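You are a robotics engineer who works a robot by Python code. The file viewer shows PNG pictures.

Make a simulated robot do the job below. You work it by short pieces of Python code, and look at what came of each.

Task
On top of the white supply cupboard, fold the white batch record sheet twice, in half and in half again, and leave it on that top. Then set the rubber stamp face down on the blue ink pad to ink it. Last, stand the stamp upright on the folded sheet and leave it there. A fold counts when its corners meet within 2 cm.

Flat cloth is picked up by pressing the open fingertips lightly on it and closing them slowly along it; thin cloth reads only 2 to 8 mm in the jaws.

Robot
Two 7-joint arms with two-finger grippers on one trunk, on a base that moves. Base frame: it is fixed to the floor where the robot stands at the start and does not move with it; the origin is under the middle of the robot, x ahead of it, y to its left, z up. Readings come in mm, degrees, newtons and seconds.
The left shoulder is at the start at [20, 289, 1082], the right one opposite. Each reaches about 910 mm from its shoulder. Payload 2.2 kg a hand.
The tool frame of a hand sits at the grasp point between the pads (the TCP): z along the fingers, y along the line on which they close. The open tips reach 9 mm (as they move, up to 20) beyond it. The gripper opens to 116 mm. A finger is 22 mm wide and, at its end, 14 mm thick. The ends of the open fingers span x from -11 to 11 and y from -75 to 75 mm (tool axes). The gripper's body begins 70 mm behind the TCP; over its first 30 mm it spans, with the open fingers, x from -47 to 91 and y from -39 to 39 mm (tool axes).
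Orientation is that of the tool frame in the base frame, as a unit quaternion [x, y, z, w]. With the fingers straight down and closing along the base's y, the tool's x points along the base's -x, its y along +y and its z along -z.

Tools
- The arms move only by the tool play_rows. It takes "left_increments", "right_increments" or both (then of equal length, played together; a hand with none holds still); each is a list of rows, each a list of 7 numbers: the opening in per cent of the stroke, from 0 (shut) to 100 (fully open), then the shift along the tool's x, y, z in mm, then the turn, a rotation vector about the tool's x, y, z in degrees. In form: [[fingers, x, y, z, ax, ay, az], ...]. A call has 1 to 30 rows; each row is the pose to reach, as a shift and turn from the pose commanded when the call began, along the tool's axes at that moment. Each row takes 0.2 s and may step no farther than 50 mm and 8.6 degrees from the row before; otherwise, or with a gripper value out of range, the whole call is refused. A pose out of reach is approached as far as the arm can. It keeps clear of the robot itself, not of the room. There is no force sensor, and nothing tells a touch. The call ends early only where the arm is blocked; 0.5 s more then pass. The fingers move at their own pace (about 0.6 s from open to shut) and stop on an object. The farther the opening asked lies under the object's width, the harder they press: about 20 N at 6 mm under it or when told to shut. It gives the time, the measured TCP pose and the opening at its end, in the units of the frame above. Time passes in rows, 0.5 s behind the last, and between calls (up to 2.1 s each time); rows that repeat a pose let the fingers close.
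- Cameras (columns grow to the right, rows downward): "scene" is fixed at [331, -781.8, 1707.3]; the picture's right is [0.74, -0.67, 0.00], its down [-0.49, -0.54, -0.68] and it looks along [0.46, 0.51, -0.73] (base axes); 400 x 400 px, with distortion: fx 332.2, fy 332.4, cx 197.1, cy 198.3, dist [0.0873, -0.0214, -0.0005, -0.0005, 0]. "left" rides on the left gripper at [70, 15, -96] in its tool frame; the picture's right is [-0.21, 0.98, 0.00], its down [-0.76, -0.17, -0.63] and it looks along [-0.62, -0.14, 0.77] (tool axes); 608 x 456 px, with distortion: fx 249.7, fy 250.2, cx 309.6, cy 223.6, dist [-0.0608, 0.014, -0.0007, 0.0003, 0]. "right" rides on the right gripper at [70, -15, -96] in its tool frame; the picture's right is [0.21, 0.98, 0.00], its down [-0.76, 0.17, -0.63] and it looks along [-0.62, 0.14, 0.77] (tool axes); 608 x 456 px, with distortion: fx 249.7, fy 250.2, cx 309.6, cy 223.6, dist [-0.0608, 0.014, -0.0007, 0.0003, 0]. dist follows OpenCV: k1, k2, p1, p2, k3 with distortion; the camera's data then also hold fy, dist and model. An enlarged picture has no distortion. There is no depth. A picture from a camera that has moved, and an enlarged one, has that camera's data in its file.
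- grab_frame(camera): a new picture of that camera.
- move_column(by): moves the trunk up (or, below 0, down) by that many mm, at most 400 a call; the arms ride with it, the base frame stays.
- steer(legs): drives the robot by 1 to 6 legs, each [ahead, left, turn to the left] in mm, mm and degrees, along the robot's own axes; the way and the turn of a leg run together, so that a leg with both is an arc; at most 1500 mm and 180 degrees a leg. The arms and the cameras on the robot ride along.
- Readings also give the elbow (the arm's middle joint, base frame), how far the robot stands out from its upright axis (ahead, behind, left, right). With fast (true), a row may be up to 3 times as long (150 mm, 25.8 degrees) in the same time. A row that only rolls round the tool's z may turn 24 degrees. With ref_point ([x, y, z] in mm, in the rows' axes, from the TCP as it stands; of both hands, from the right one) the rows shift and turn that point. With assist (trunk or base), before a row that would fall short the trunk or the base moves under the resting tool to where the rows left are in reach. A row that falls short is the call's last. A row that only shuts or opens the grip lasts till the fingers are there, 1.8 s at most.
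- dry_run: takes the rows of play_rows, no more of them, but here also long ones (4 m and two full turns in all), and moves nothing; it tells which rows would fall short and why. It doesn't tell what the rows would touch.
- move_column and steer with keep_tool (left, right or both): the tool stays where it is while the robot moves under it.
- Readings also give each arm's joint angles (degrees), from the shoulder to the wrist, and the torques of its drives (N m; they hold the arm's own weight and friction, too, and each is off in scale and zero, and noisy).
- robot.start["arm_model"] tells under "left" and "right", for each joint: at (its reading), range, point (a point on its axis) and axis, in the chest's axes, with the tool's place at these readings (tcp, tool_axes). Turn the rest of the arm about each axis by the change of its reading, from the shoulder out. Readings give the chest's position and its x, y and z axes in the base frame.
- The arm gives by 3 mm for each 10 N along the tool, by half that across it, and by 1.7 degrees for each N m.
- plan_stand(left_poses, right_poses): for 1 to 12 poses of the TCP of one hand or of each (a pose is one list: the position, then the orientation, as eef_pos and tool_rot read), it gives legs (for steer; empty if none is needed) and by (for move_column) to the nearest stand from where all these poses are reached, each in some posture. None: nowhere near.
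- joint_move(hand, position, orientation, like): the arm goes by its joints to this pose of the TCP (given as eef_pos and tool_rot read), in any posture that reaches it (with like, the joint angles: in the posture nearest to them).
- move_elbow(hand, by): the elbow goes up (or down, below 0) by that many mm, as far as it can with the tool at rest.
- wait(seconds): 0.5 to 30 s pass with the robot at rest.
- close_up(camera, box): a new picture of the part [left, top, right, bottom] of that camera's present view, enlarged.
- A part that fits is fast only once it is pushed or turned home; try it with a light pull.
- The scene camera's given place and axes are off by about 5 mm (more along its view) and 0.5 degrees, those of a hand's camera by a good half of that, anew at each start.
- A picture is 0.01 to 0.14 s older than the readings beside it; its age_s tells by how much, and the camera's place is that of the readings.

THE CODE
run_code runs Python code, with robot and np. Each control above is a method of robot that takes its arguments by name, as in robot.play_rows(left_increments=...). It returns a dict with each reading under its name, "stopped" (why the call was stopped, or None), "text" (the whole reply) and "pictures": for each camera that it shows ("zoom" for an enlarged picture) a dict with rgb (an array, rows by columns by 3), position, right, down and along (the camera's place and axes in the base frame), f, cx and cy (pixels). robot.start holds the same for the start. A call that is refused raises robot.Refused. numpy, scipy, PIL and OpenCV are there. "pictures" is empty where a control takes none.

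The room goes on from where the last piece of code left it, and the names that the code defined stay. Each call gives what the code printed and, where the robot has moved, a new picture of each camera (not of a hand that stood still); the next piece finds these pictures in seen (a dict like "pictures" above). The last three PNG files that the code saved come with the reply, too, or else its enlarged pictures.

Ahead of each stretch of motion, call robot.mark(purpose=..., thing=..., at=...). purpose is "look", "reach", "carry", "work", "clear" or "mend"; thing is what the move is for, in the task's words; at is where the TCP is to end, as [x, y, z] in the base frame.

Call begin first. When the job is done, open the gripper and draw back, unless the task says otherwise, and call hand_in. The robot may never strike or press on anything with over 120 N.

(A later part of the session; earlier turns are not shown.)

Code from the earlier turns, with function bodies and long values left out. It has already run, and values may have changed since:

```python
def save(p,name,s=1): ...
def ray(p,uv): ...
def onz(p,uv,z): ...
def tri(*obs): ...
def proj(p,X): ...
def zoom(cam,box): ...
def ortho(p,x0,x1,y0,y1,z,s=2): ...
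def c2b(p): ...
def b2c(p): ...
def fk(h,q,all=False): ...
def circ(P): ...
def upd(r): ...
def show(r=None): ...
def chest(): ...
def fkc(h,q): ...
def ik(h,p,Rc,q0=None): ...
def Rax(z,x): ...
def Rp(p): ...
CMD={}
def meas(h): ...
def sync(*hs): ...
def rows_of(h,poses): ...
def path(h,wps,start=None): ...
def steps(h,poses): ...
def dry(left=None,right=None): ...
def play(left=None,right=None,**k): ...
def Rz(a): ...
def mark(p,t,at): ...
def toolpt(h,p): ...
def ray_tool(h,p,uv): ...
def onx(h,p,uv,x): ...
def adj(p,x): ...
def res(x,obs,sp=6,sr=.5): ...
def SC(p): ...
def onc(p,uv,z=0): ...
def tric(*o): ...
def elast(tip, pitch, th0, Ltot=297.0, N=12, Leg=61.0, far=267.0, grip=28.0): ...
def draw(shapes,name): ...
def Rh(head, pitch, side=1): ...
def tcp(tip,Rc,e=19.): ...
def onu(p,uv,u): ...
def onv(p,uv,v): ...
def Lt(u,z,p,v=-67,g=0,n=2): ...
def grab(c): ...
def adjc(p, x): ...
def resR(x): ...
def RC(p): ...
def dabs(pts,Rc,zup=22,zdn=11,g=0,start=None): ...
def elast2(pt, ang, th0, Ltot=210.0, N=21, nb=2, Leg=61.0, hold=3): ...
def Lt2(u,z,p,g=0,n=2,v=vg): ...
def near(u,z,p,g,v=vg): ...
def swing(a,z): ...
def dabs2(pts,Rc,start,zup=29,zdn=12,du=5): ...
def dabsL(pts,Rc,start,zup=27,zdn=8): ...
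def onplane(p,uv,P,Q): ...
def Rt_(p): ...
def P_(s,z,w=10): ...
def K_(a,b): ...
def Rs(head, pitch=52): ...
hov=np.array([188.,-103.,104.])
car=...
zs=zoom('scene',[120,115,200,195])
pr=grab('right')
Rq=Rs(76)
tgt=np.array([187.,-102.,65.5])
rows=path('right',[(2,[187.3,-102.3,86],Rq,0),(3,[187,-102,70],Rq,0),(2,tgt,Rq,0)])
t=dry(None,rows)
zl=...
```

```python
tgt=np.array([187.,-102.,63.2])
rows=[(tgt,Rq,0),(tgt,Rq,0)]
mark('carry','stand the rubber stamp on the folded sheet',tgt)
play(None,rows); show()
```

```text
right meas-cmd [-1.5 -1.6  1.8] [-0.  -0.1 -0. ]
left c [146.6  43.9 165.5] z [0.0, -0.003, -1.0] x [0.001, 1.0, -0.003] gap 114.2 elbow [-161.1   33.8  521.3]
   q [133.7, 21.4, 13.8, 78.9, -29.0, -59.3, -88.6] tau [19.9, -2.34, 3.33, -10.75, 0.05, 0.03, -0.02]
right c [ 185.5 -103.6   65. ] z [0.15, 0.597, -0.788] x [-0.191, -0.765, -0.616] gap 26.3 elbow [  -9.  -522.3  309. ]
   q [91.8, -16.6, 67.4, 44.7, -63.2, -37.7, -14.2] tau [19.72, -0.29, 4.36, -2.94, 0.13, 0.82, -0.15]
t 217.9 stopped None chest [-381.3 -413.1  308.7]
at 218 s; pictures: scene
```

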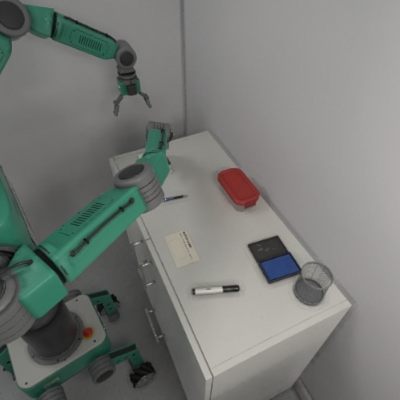

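```python
zl2=zoom('left',[335,165,395,225]); save(zl2,'zl.png',1.5)
zr2=zoom('right',[220,0,500,200]); save(zr2,'zr.png',1.5)
print(meas('right')[0])
```

```text
[ 185.5 -103.6   65. ]
at 218 s; pictures: zl.png, zr.png
```

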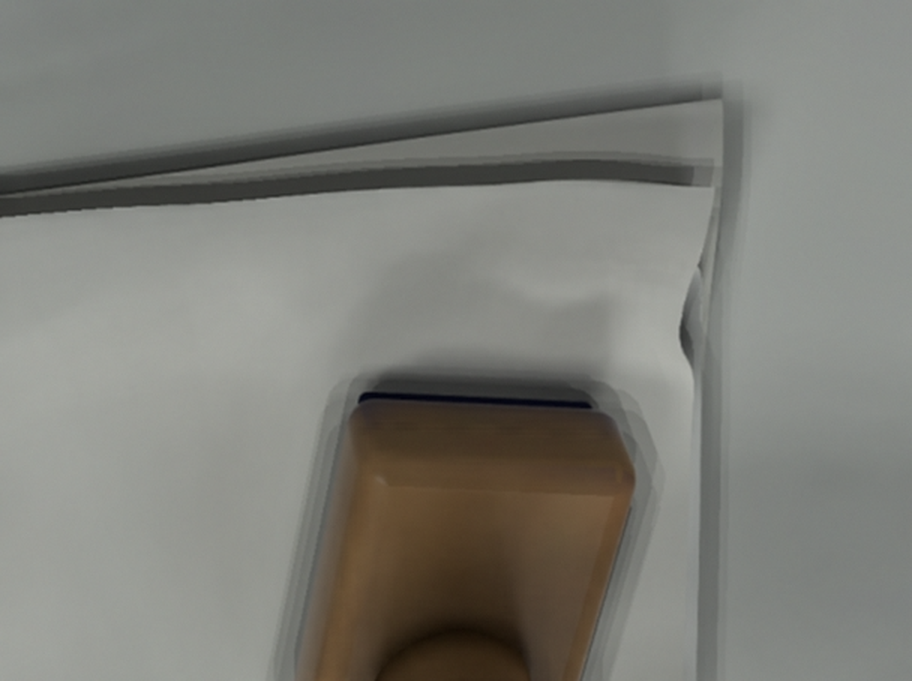

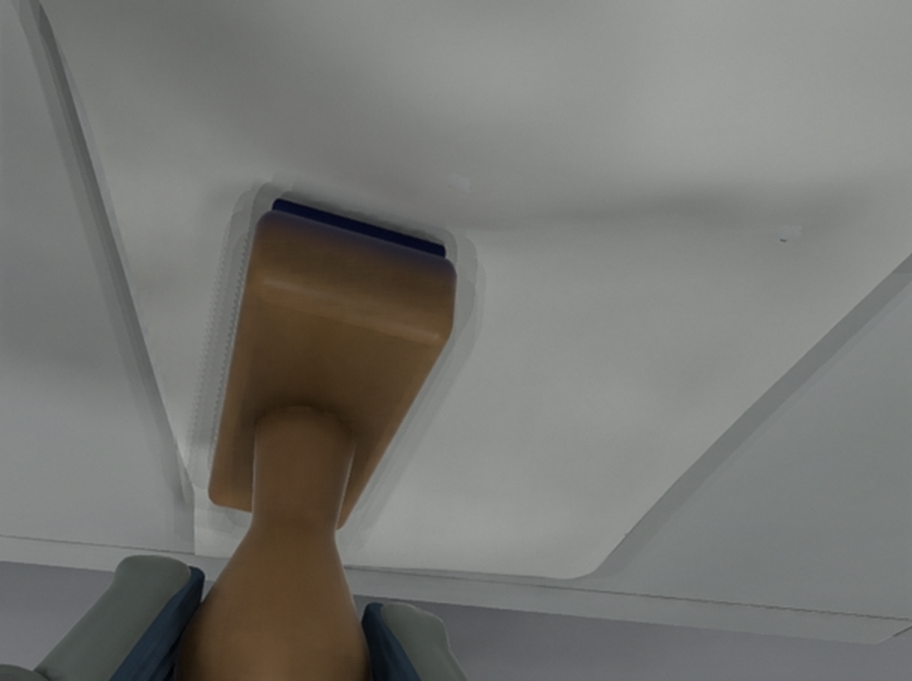

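```python
tgt=np.array([187.,-102.,61.8])
rows=[(tgt,Rq,0),(tgt,Rq,30),(tgt,Rq,40)]
mark('clear','rubber stamp',tgt)
play(None,rows); show()
zl=zoom('left',[265,130,425,290]); save(zl,'zl.png',1.5)
zr=zoom('right',[200,0,520,240]); save(zr,'zr.png',1.5)
```

```text
right meas-cmd [-1.5 -0.4  1.9] [-0.2  0.1  0.1]
left c [146.5  44.  165.4] z [0.0, -0.003, -1.0] x [0.001, 1.0, -0.003] gap 114.2 elbow [-161.1   33.8  521.3]
   q [133.7, 21.4, 13.8, 78.9, -29.0, -59.3, -88.6] tau [20.71, -3.13, 4.54, -10.11, -0.16, 0.18, 0.06]
right c [ 185.5 -102.4   63.7] z [0.147, 0.595, -0.79] x [-0.19, -0.767, -0.613] gap 45.3 elbow [  -7.6 -520.1  306. ]
   q [91.4, -16.9, 67.5, 43.8, -62.9, -38.1, -14.9] tau [19.87, -0.64, 4.4, -2.81, 0.13, 0.87, -0.06]
t 219.4 stopped None chest [-381.3 -413.1  308.7]
at 219 s; pictures: scene, right, zl.png, zr.png
```

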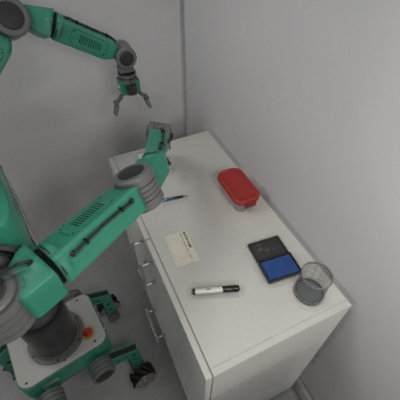

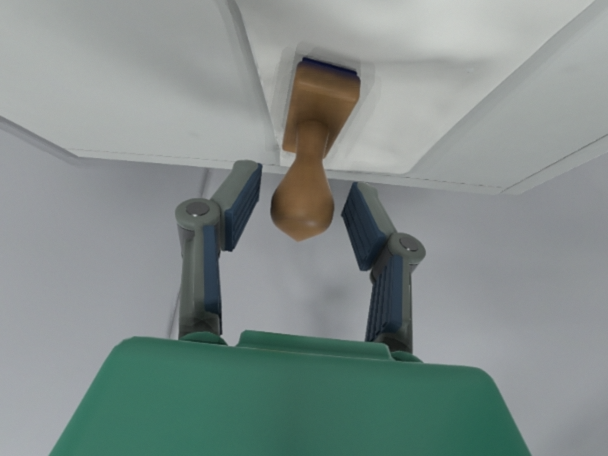

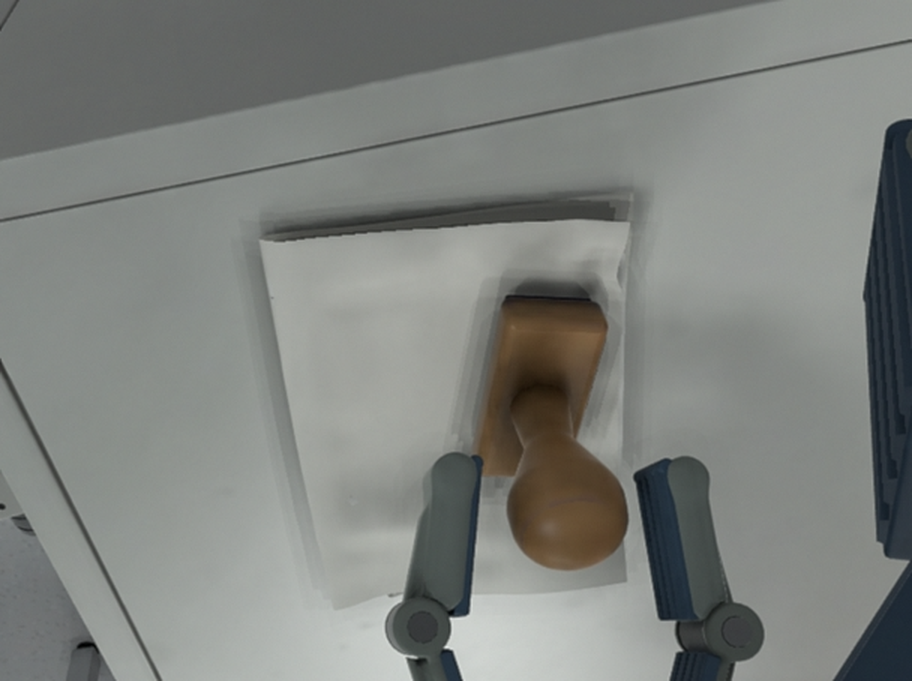

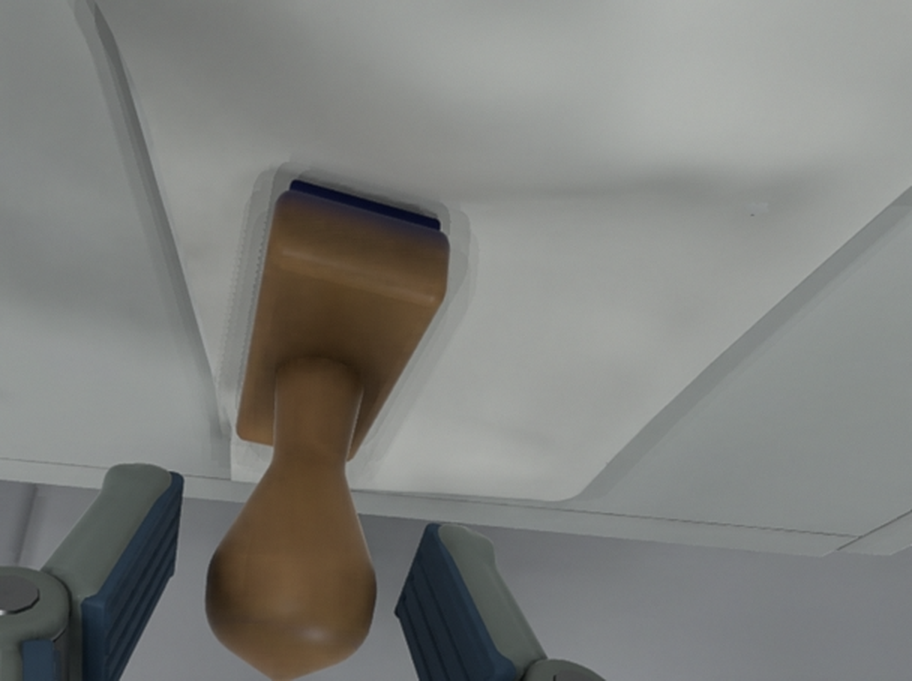

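```python
p0=CMD['right'][0].copy(); zt=Rq[:,2]
end=np.array([152.,-275.,160.])
rows=path('right',[(3,p0-48*zt,Rq,65),(3,[166,-205,142],Rs(73),100),(3,end,Rs(70),100)])
t=dry(None,rows)
if 'every row' in t:
    mark('clear','rubber stamp',end)
    play(None,rows); show()
    zl=zoom('left',[265,130,425,290]); save(zl,'zl.png',1.5)
    zs=zoom('scene',[120,115,200,195]); save(zs,'zs.png',2)
    pr=grab('right'); save(pr,'r.png',1.5)
```

```text
right 9 max step [31.9  1. ]
every row is in reach
right meas-cmd [-2.8  0.6  2. ] [ 0.  -0.1  0.3]
left c [146.6  43.9 165.4] z [0.0, -0.003, -1.0] x [0.001, 1.0, -0.003] gap 114.2 elbow [-161.1   34.5  522.8]
   q [133.6, 21.6, 13.8, 78.8, -28.9, -59.4, -88.8] tau [20.19, -2.86, 3.74, -10.08, -0.23, 0.13, 0.01]
right c [ 149.2 -274.4  162. ] z [0.209, 0.58, -0.787] x [-0.265, -0.742, -0.616] gap 114.4 elbow [   9.7 -698.5  455.4]
   q [116.2, 11.6, 59.6, 94.3, -74.9, -28.3, 16.0] tau [18.35, 0.52, 5.99, -3.75, -0.07, 0.85, -0.07]
t 222.4 stopped None chest [-381.  -414.9  308. ]
at 222 s; pictures: scene, right, zl.png, zs.png, r.png
```

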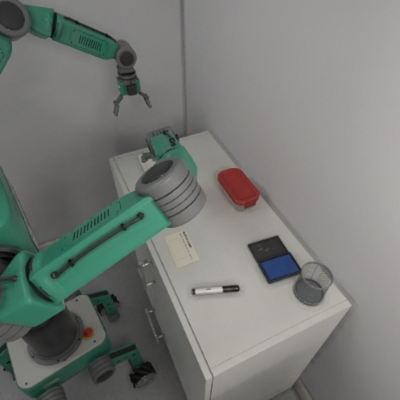

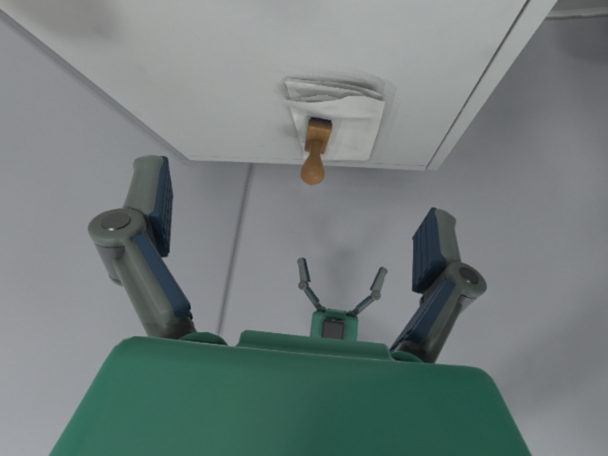

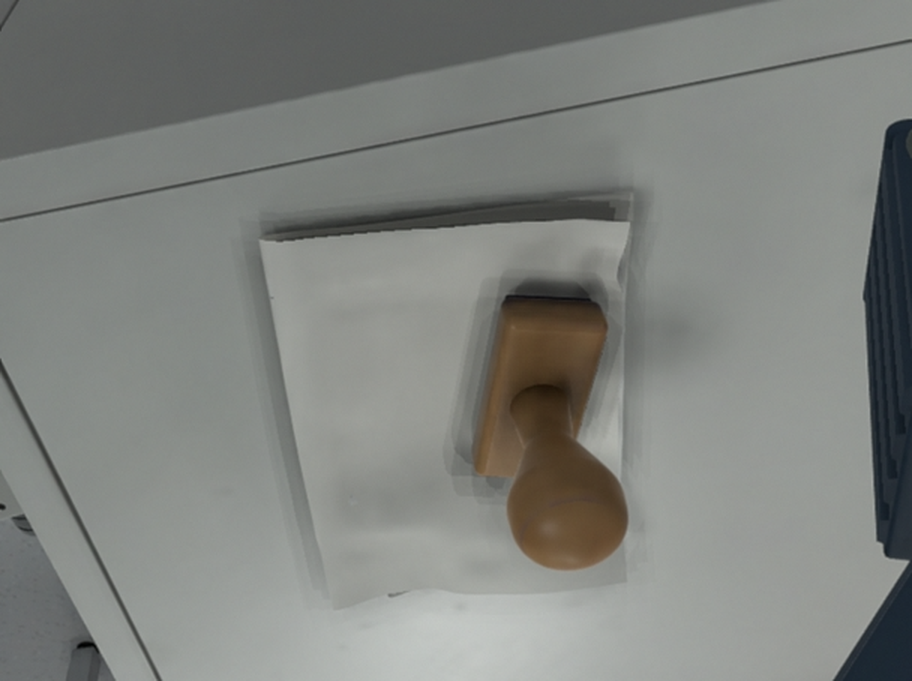

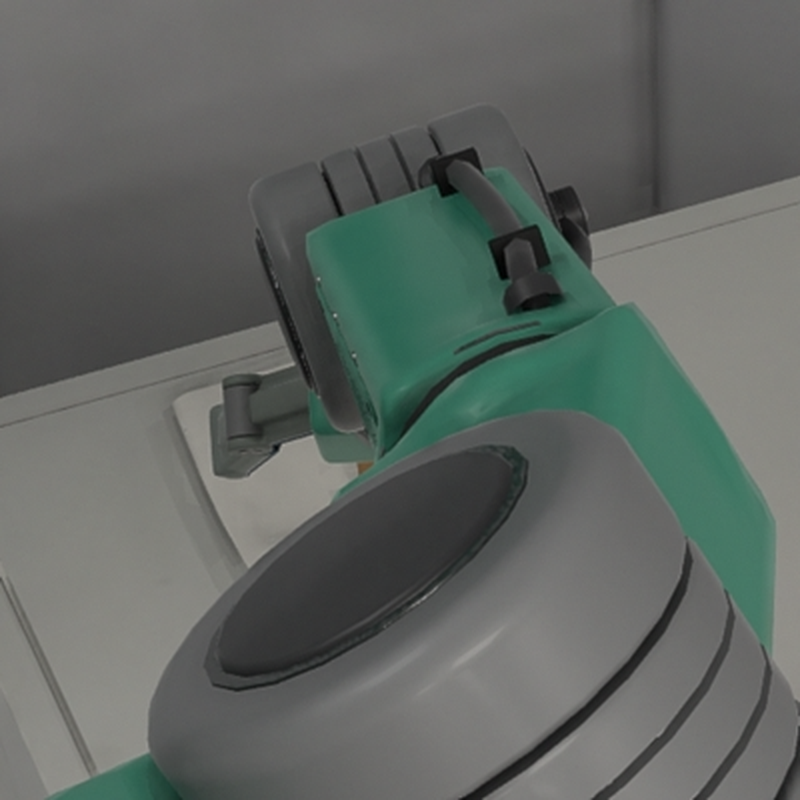

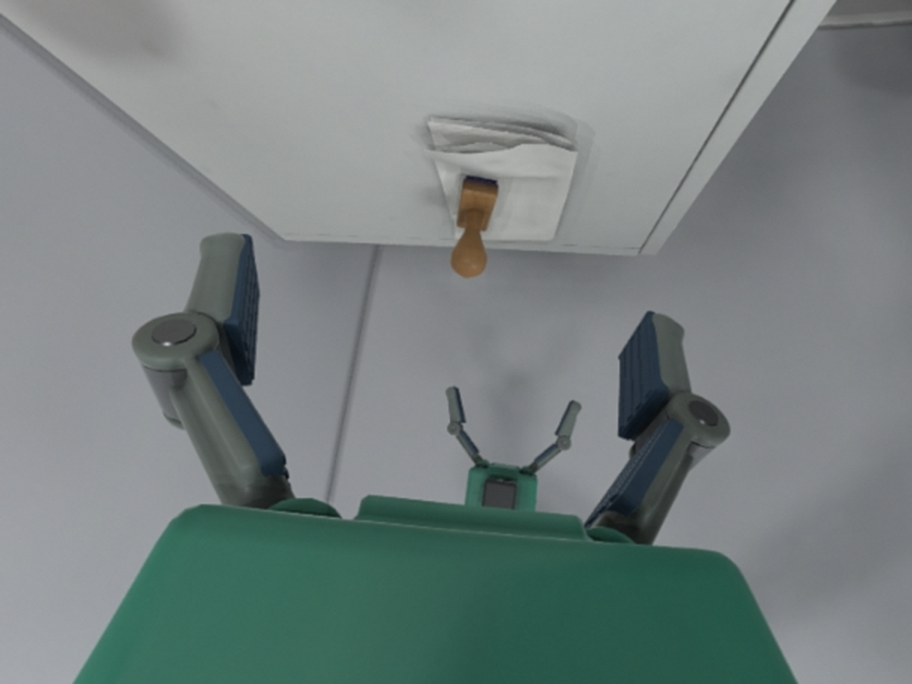

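```python
zr=zoom('right',[275,60,395,180]); save(zr,'zr.png',2)
zr3=zoom('right',[275,65,335,125]); save(zr3,'zr3.png',2)
zl3=zoom('left',[310,225,390,285]); save(zl3,'zl3.png',1.5)
print(zr['rgb'].shape, zr3['rgb'].shape, zl3['rgb'].shape)
```

```text
(454, 608, 3) (454, 608, 3) (454, 608, 3)
at 222 s; pictures: zr.png, zr3.png, zl3.png
```

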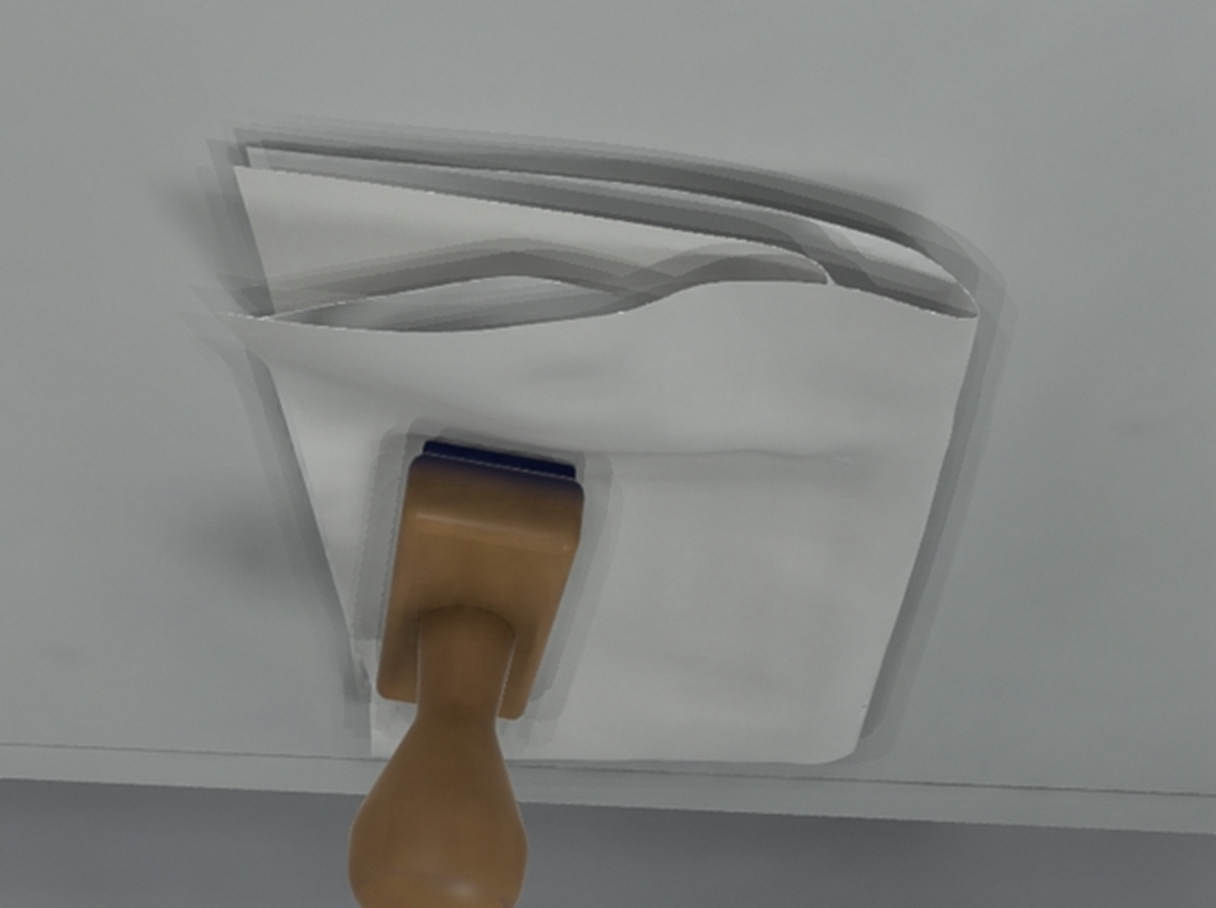

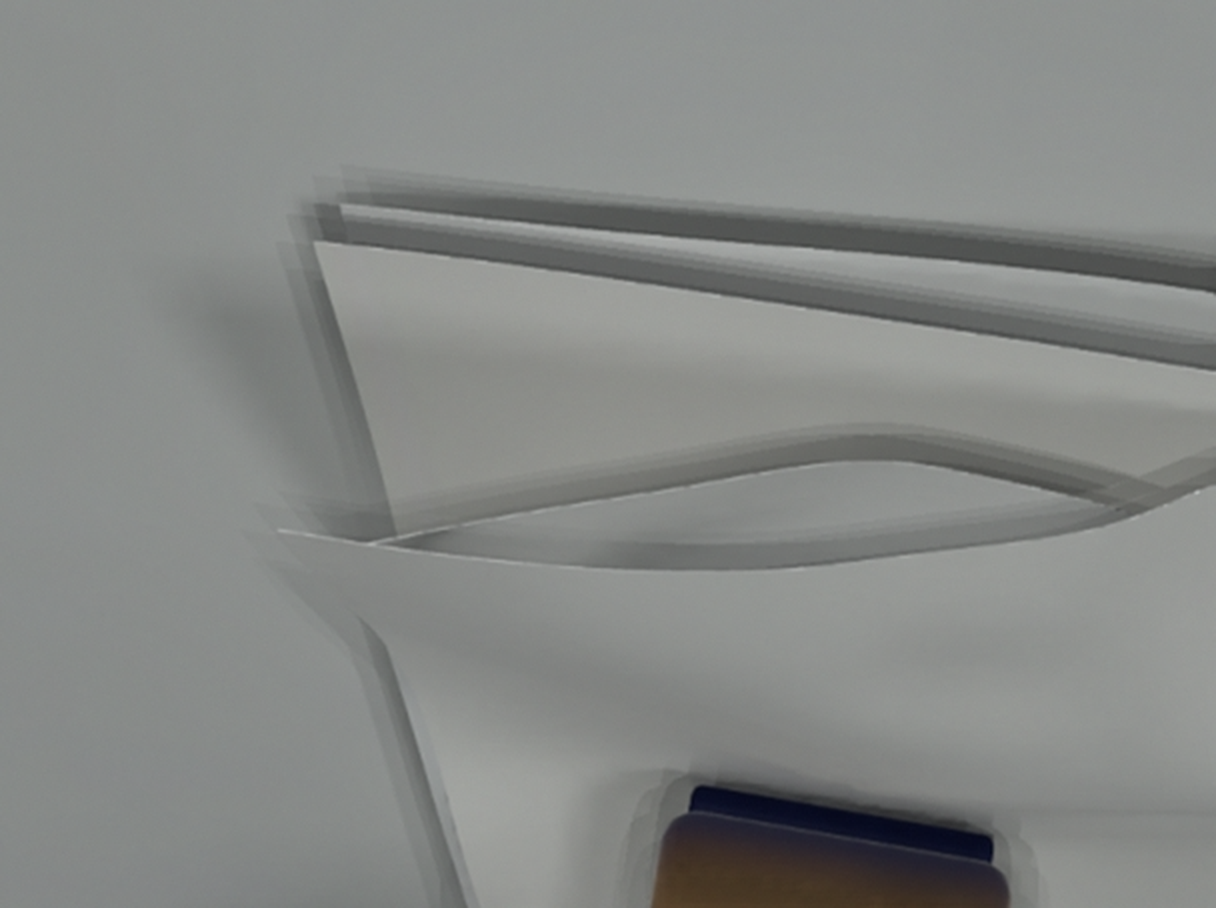

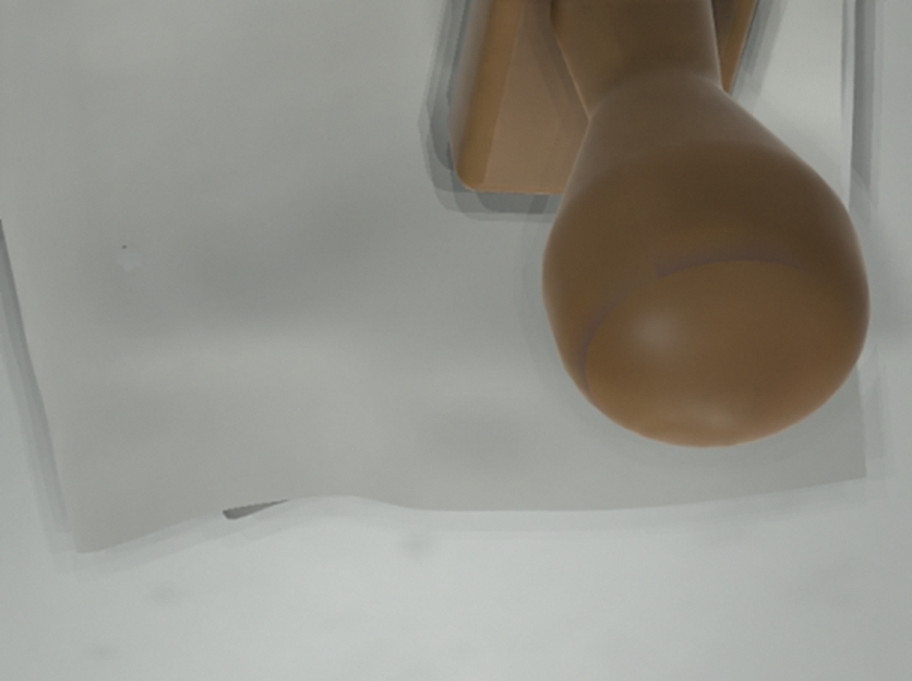

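```python
for nm,cam in (('raw',lambda p:p),('corr',RC)):
    X,e=tric((cam(zr3),np.array([278,531])/2),(zl3,np.array([866,475])/1.5)); print(nm,'top corner',X,e)
    X2,e=tric((cam(zr),np.array([978,316])/2),(zl3,np.array([82,552])/1.5)); print(nm,'fold right end',X2,e)
    for z in (1,3,6):
        print(' bottom corner z',z,onc(cam(zr3),np.array([340,205])/2,z),' 2nd',onc(cam(zr3),np.array([315,241])/2,z+2))
    # stamp
print(b2c(np.array(zr3['position'])), b2c(np.array(zl3['position'])))
```

```text
raw top corner [ 211.9 -184.    20.4] [0.1, 0.1]
raw fold right end [ 109.4 -179.5   18.4] [0.3, 0.3]
 bottom corner z 1 [ 208.2 -192.1    1. ]  2nd [ 210.  -191.1    3. ]
 bottom corner z 3 [ 207.4 -194.1    3. ]  2nd [ 209.1 -193.1    5. ]
 bottom corner z 6 [ 206.1 -197.1    6. ]  2nd [ 207.7 -196.2    8. ]
corr top corner [ 210.3 -180.3   22.9] [1.1, 1.1]
corr fold right end [ 107.8 -176.6   21. ] [1.9, 1.9]
 bottom corner z 1 [ 206.5 -186.5    1. ]  2nd [ 208.3 -185.5    3. ]
 bottom corner z 3 [ 205.6 -188.5    3. ]  2nd [ 207.4 -187.5    5. ]
 bottom corner z 6 [ 204.3 -191.5    6. ]  2nd [ 206.  -190.6    8. ]
[ 124.  -388.   196.5] [162.8 114.9 261.3]
at 222 s; pictures: none, as the robot has not moved
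```

```python
zl=zoom('left',[265,130,425,290])
print('knob',tric((zl,np.array([567,511])/1.5),(pr,np.array([469,260])/1.5)), tric((zl,np.array([567,511])/1.5),(RC(pr),np.array([469,260])/1.5)))
print('top far-left',tric((zl,np.array([630,222])/1.5),(zr,np.array([372,756])/2)), tric((zl,np.array([630,222])/1.5),(RC(zr),np.array([372,756])/2)))
print('fold left',tric((zl,np.array([261,240])/1.5),(zr,np.array([852,755])/2)), tric((zl,np.array([261,240])/1.5),(RC(zr),np.array([852,755])/2)))
for z in (0,2,4): print('bottom far-left',onc(zl,np.array([632,192])/1.5,z))
zl4=zoom('left',[350,165,400,215]); save(zl4,'zl4.png',1.5)
zr4=zoom('right',[280,85,330,170]); save(zr4,'zr4.png',2)
```

```text
knob (array([ 188.3, -100.1,   61.3]), [0.1, 0.1]) (array([186.8, -96.2,  64.6]), [1.2, 1.2])
top far-left (array([218.3, -44.4,  11.8]), [0.1, 0.1]) (array([216.7, -41.8,  15.6]), [0.7, 0.7])
fold left (array([118. , -33.9,   1.8]), [0.6, 0.6]) (array([117. , -31.8,   5.4]), [1.0, 1.0])
bottom far-left [221.6 -42.4   0. ]
bottom far-left [221.1 -41.2   2. ]
bottom far-left [220.7 -40.    4. ]
at 222 s; pictures: zl4.png, zr4.png
```

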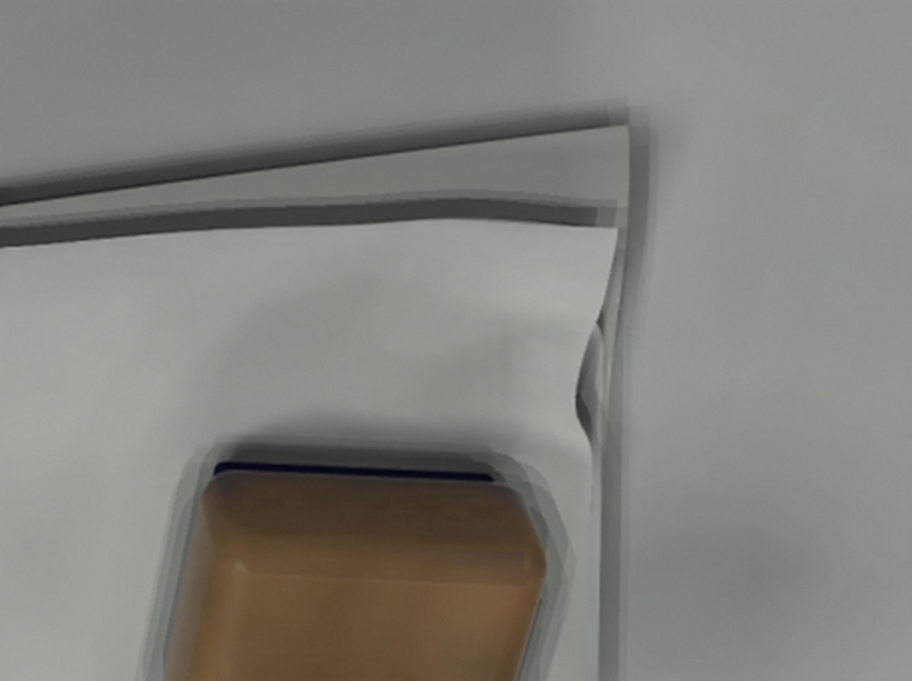

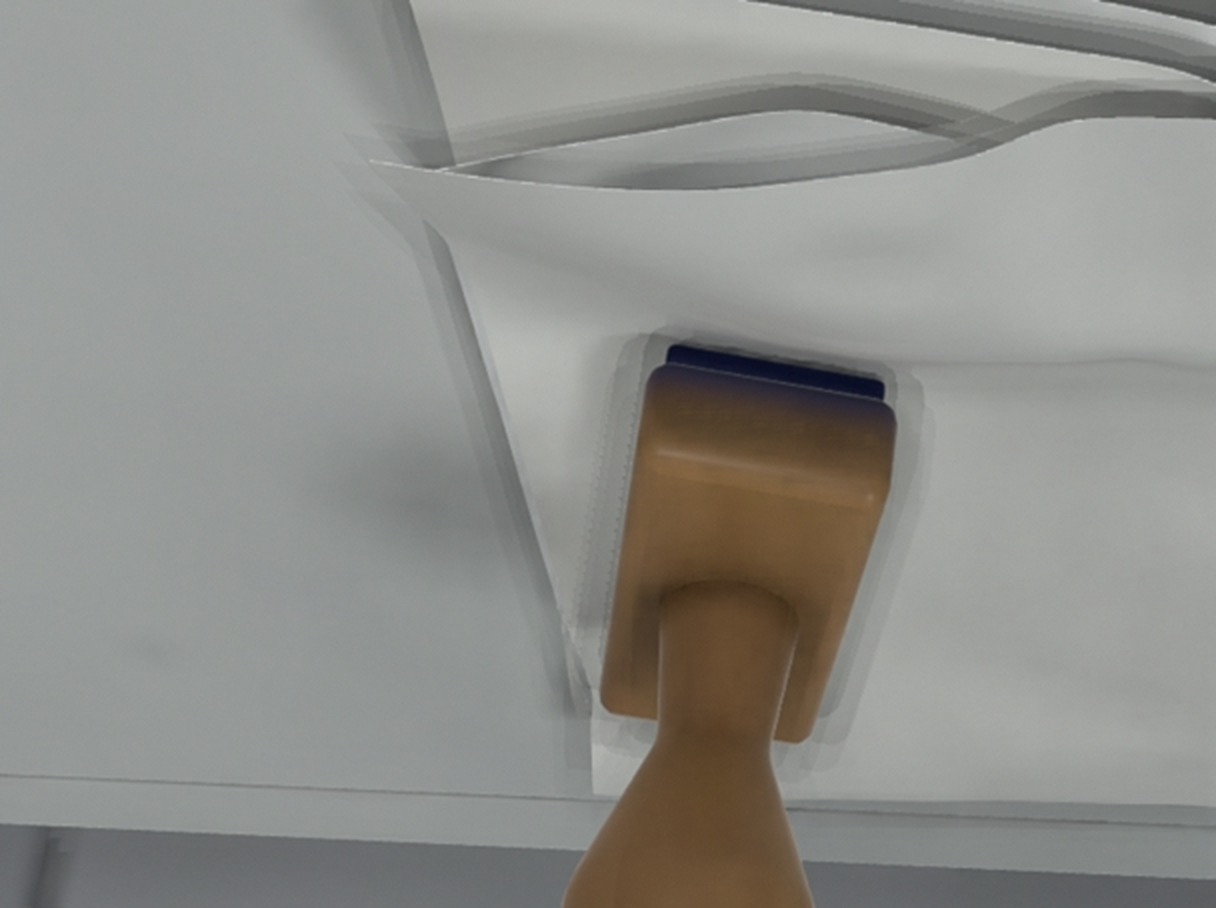

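```python
G=np.array([189.3,-101.5,63.])
rows=path('right',[(3,[168,-200,140],Rs(73),72),(3,G-42*zt,Rq,55),(4,G,Rq,48)])
Rn=Rs(83); N=np.array([193.7,-124.5,64.])
mv=path('right',[(3,G+[0,0,26],Rq,0),(2,[192,-115,95],Rs(80),0),(2,N+[0,0,22],Rn,0),(4,N,Rn,0)],start=(G,Rq,0))
t=dry(None,rows+mv)
if 'every row' in t:
    mark('mend','rubber stamp: shift it so the folded sheet\'s corners meet',G)
    play(None,rows); show()
    zl=zoom('left',[265,130,425,290]); save(zl,'zl.png',1.5)
    pr=grab('right'); save(pr,'r.png',1.5)
```

```text
right 21 max step [32.7  2. ]
every row is in reach
right meas-cmd [-3.5  0.4  2.4] [ 0.1 -0.   0.1]
left c [146.5  44.  165.5] z [0.0, -0.003, -1.0] x [0.001, 1.0, -0.003] gap 114.2 elbow [-160.1   32.4  520.6]
   q [133.9, 21.4, 13.8, 78.9, -28.9, -59.6, -88.7] tau [20.27, -2.33, 3.83, -10.85, -0.1, 0.02, -0.02]
right c [ 185.8 -101.1   65.4] z [0.148, 0.599, -0.787] x [-0.188, -0.764, -0.617] gap 53.9 elbow [  -9.7 -519.6  301.3]
   q [90.8, -17.0, 69.6, 42.9, -64.7, -39.3, -15.2] tau [20.39, -0.62, 4.21, -2.47, 0.13, 0.84, -0.07]
t 226.4 stopped None chest [-382.7 -412.9  307.3]
at 226 s; pictures: scene, right, zl.png, r.png
```

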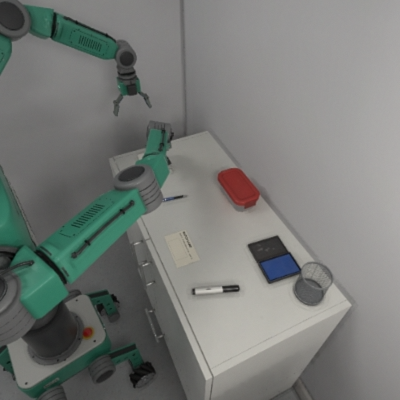

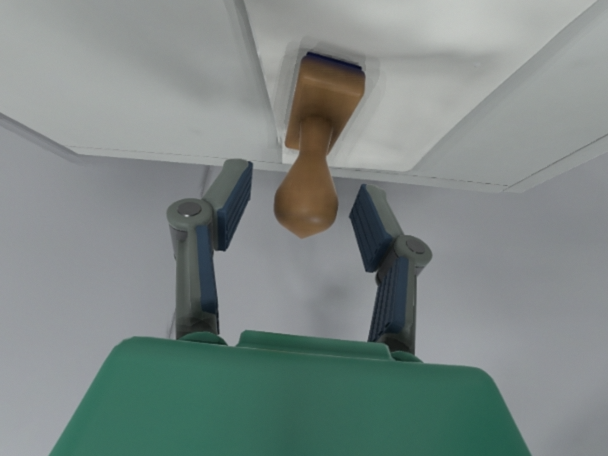

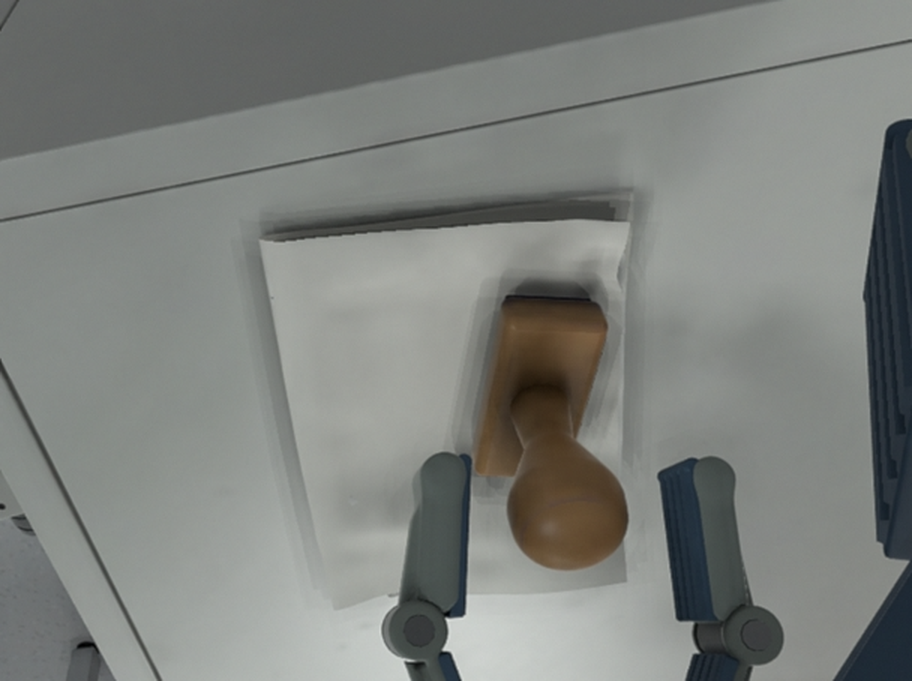

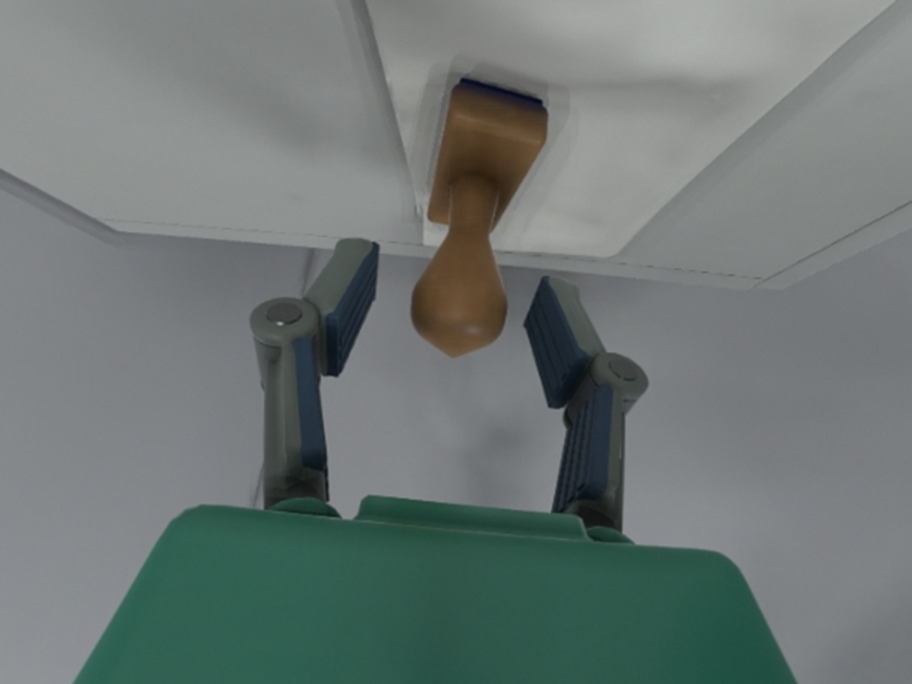

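```python
mark('mend','rubber stamp: shift it so the folded sheet\'s corners meet',N)
r=play(None,[(G,Rq,0),(G,Rq,0)]); print(r['right_finger_gap'])
if 23<r['right_finger_gap']<30:
    play(None,mv); show()
    zl=zoom('left',[265,130,425,290]); save(zl,'zl.png',1.5)
    pr=grab('right'); save(pr,'r.png',1.5)
```

```text
right meas-cmd [-3.4  0.   2.1] [0.1 0.2 0.2]
25.6
right meas-cmd [-2.2 -1.7  2.7] [-0.1  0.2 -0.2]
left c [146.6  43.9 165.5] z [0.0, -0.003, -1.0] x [0.001, 1.0, -0.003] gap 114.2 elbow [-160.1   32.4  520.6]
   q [133.9, 21.4, 13.8, 78.9, -28.9, -59.6, -88.7] tau [20.31, -3.49, 3.64, -10.76, -0.05, 0.09, -0.02]
right c [ 191.5 -126.2   66.7] z [0.074, 0.61, -0.789] x [-0.1, -0.783, -0.614] gap 25.6 elbow [   4.  -541.3  300.2]
   q [90.3, -12.7, 72.3, 45.2, -60.8, -42.1, -26.5] tau [20.13, -1.16, 4.75, -2.38, 0.26, 0.69, -0.13]
t 230.2 stopped None chest [-382.5 -413.2  307.3]
at 230 s; pictures: scene, right, zl.png, r.png
```

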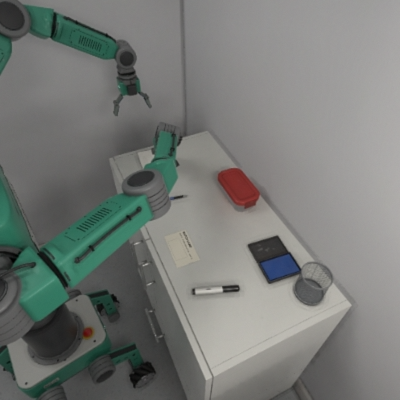

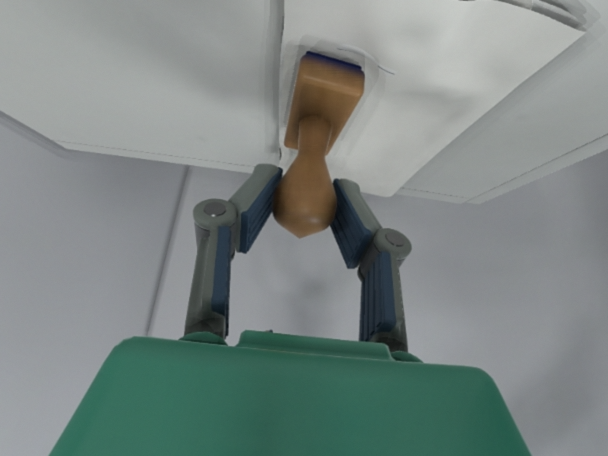

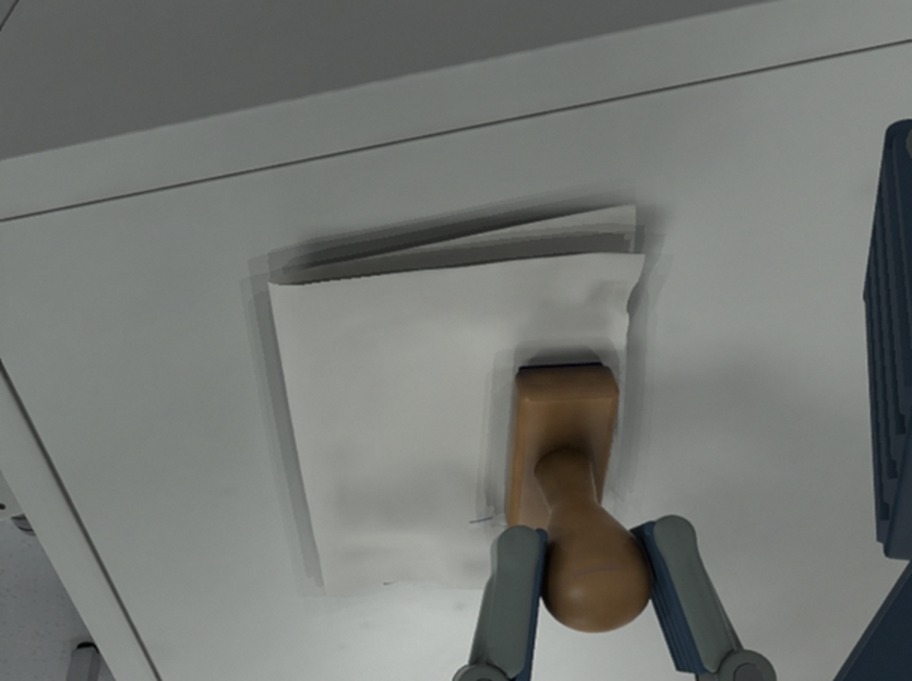

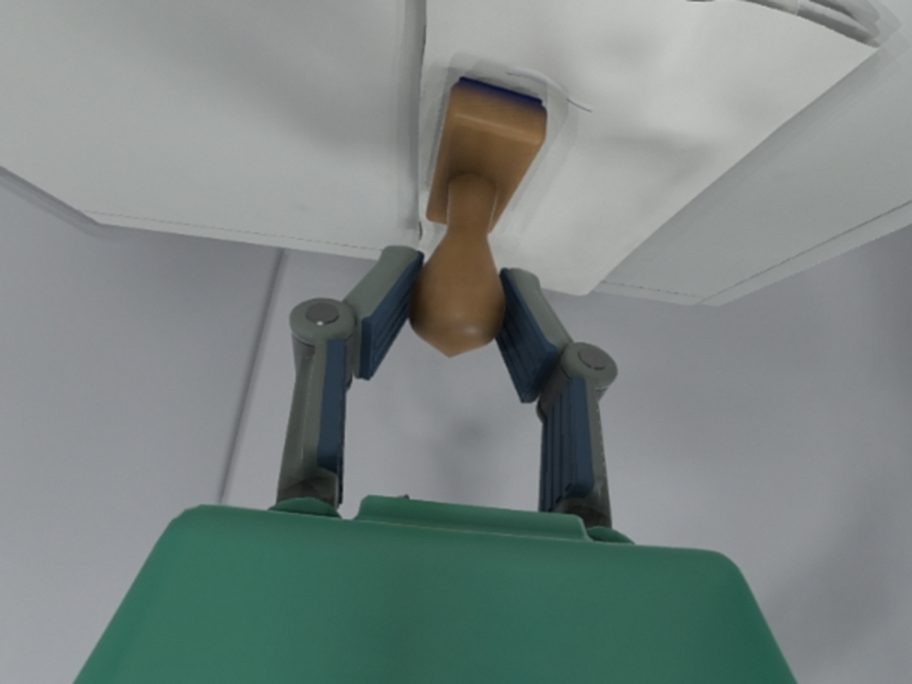

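```python
zs=zoom('scene',[130,135,190,195]); save(zs,'zs.png',2)
zl4=zoom('left',[350,165,400,215]); save(zl4,'zl4.png',1.5)
zr=zoom('right',[230,0,608,230]); save(zr,'zr.png',2)
print(b2c(np.array(zr['position'])))
```

```text
[ 191.5 -241.6  100.4]
at 230 s; pictures: zs.png, zl4.png, zr.png
```

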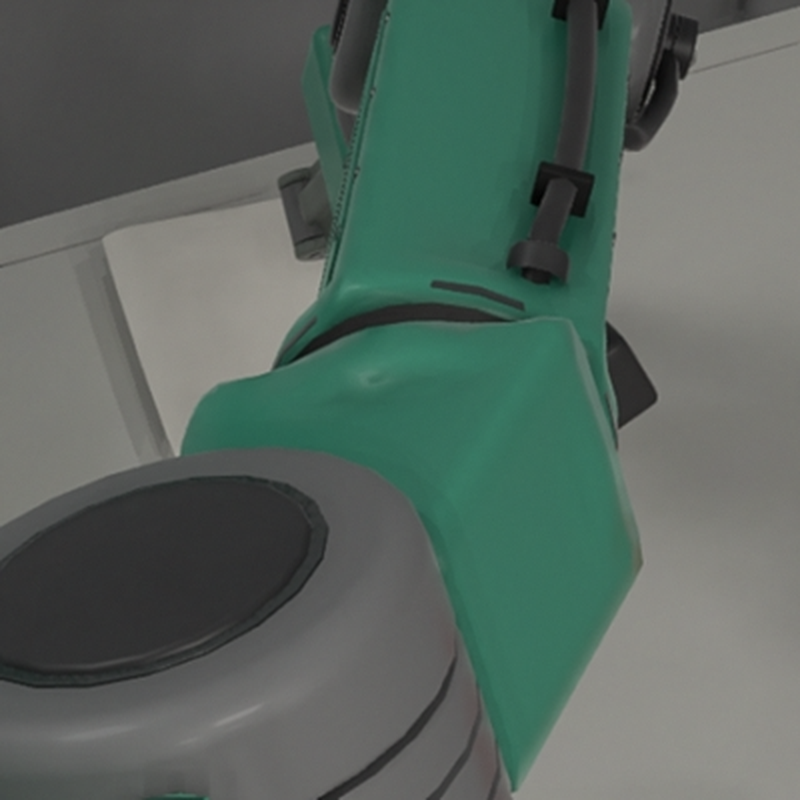

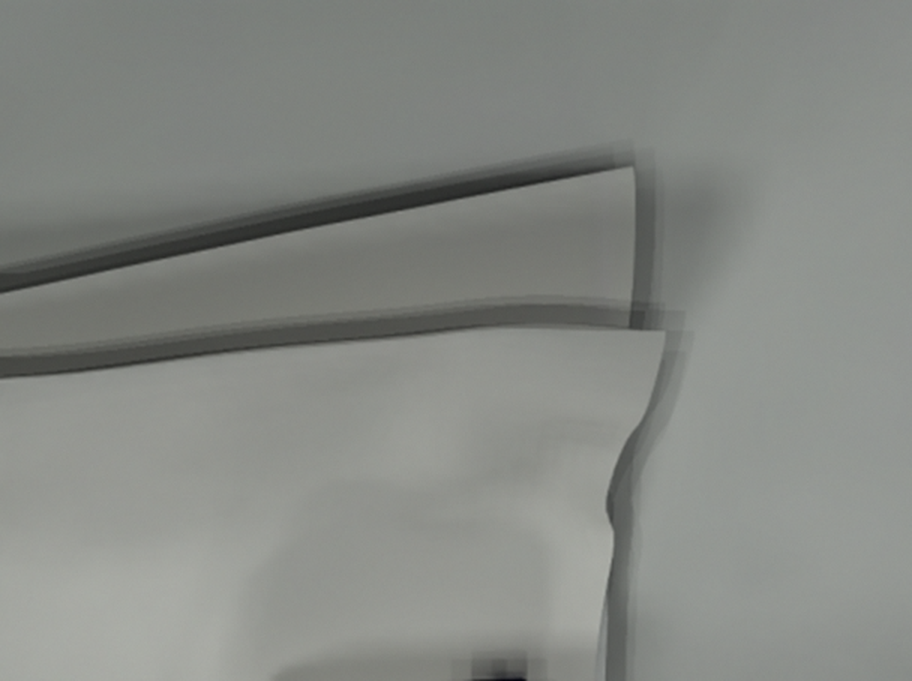

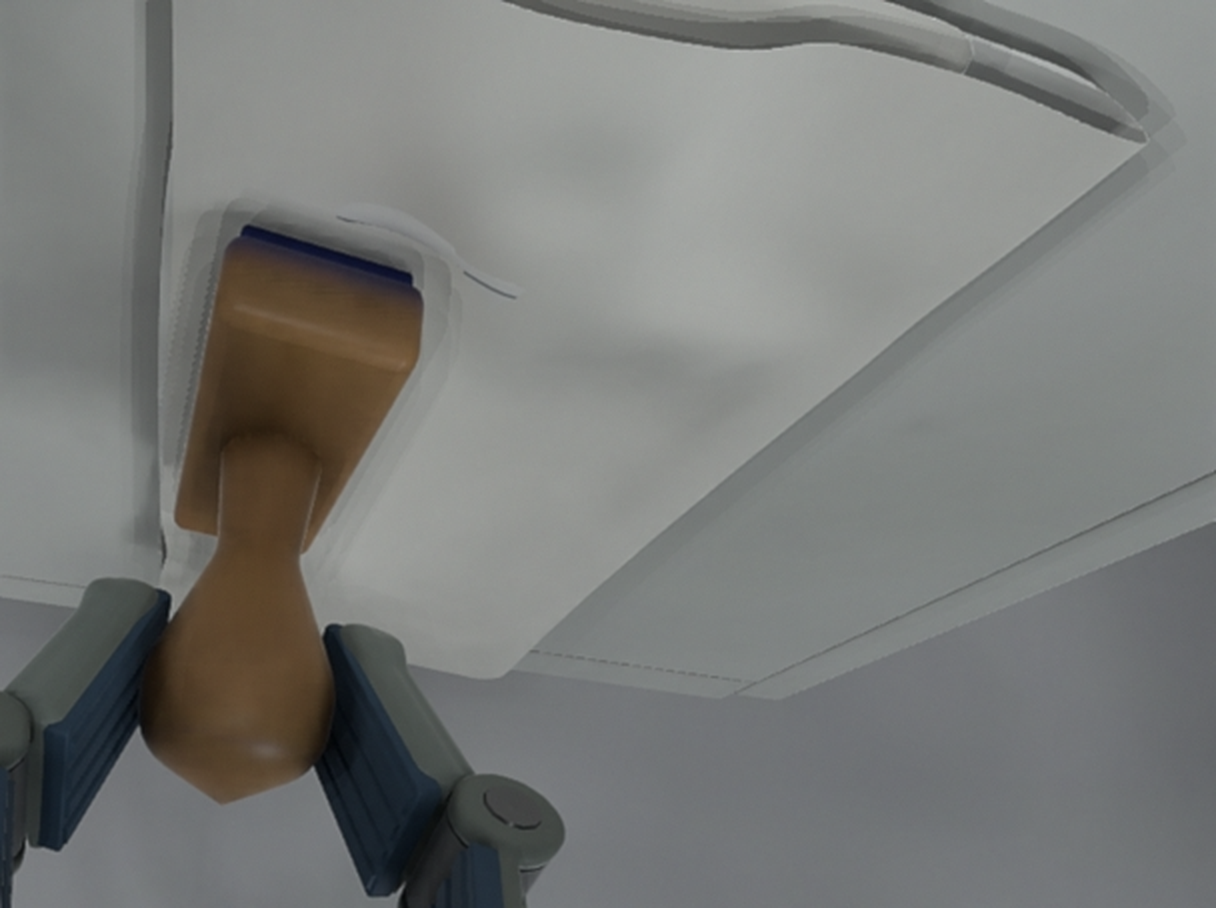

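```python
print('knob',tric((zl,np.array([597,572])/1.5),(pr,np.array([457,302])/1.5)))
print('fold left',tric((zl,np.array([269,283])/1.5),(zr,np.array([505,675])/2)), tric((zl,np.array([269,283])/1.5),(SC(zs),np.array([105,238])/2)))
print('fold right',tric((zl,np.array([323,590])/1.5),(zr,np.array([1148,141])/2)))
for z in (0,3,6,9): print('bottom far-left',onc(zl4,np.array([634,166])/1.5,z))
for z in (15,18,21,24,27): print('top far-left',onc(zl4,np.array([664,331])/1.5,z))
for uv in [(519,367),(603,364)]:
    print('stamp front edge', [onc(zl,np.array(uv)/1.5,z) for z in (2,4)])
for uv in [(243,230),(412,277)]:
    print('stamp near edge', [onc(zr,np.array(uv)/2,z) for z in (2,4)])
for uv in [(172,0),(172,140),(163,250),(160,450)]:
    print('far edge', [onc(zr,np.array(uv)/2,z) for z in (3,8)])
```

```text
knob (array([ 194.4, -126.1,   62.2]), [0.8, 0.8])
fold left (array([119.3, -39. ,  16.7]), [0.5, 0.5]) (array([119.1, -37.6,  19.1]), [0.2, 0.2])
fold right (array([ 104.4, -182.6,    5.5]), [0.3, 0.3])
bottom far-left [222.4 -46.1   0. ]
bottom far-left [221.7 -44.3   3. ]
bottom far-left [221.  -42.4   6. ]
bottom far-left [220.3 -40.6   9. ]
top far-left [221.1 -53.5  15. ]
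top far-left [220.4 -51.4  18. ]
top far-left [219.7 -49.4  21. ]
top far-left [219.  -47.3  24. ]
top far-left [218.3 -45.3  27. ]
stamp front edge [array([185.2, -95.9,   2. ]), array([185.1, -94.2,   4. ])]
stamp front edge [array([ 211. , -100.4,    2. ]), array([210.6, -98.7,   4. ])]
stamp near edge [array([ 201.8, -153.5,    2. ]), array([ 201.6, -155.3,    4. ])]
stamp near edge [array([ 176.3, -150. ,    2. ]), array([ 176.6, -151.8,    4. ])]
far edge [array([ 210.3, -180.4,    3. ]), array([ 209.3, -183.5,    8. ])]
far edge [array([ 211.2, -165.5,    3. ]), array([ 210.2, -169.4,    8. ])]
far edge [array([ 213.5, -149.3,    3. ]), array([ 212.3, -154. ,    8. ])]
far edge [array([ 217.5, -101.1,    3. ]), array([ 216.2, -108.3,    8. ])]
at 230 s; pictures: none, as the robot has not moved
```

```python
M=np.array([194.2,-112.5,62.8]); Rm=Rs(85)
mv=path('right',[(2,N+[0,1,19],Rn,0),(2,M+[0,-1,20],Rm,0),(4,M,Rm,0)])
t=dry(None,mv)
if 'every row' in t:
    mark('mend','rubber stamp: shift it so the folded sheet\'s corners meet',M)
    play(None,mv); show()
    zl=zoom('left',[265,130,425,290]); save(zl,'zl.png',1.5)
    zl4=zoom('left',[350,165,400,215]); save(zl4,'zl4.png',1.5)
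    zr=zoom('right',[230,0,608,230]); save(zr,'zr.png',2)
```

```text
right 8 max step [13.1  1. ]
every row is in reach
right meas-cmd [-1.8 -1.2  2.7] [0.1 0.1 0.1]
left c [146.6  43.9 165.5] z [0.0, -0.003, -1.0] x [0.001, 1.0, -0.003] gap 114.2 elbow [-162.1   33.9  522.6]
   q [133.9, 21.4, 13.8, 78.9, -28.9, -59.6, -88.7] tau [20.56, -3.19, 3.68, -10.52, -0.05, 0.07, 0.04]
right c [ 192.4 -113.7   65.5] z [0.051, 0.615, -0.787] x [-0.069, -0.784, -0.617] gap 25.6 elbow [  -8.5 -522.5  288.2]
   q [88.4, -16.1, 73.9, 38.1, -58.3, -45.0, -33.3] tau [20.5, -0.73, 4.07, -1.74, 0.23, 0.77, -0.08]
t 232.1 stopped None chest [-382.6 -413.   307.3]
at 232 s; pictures: scene, right, zl.png, zl4.png, zr.png
```

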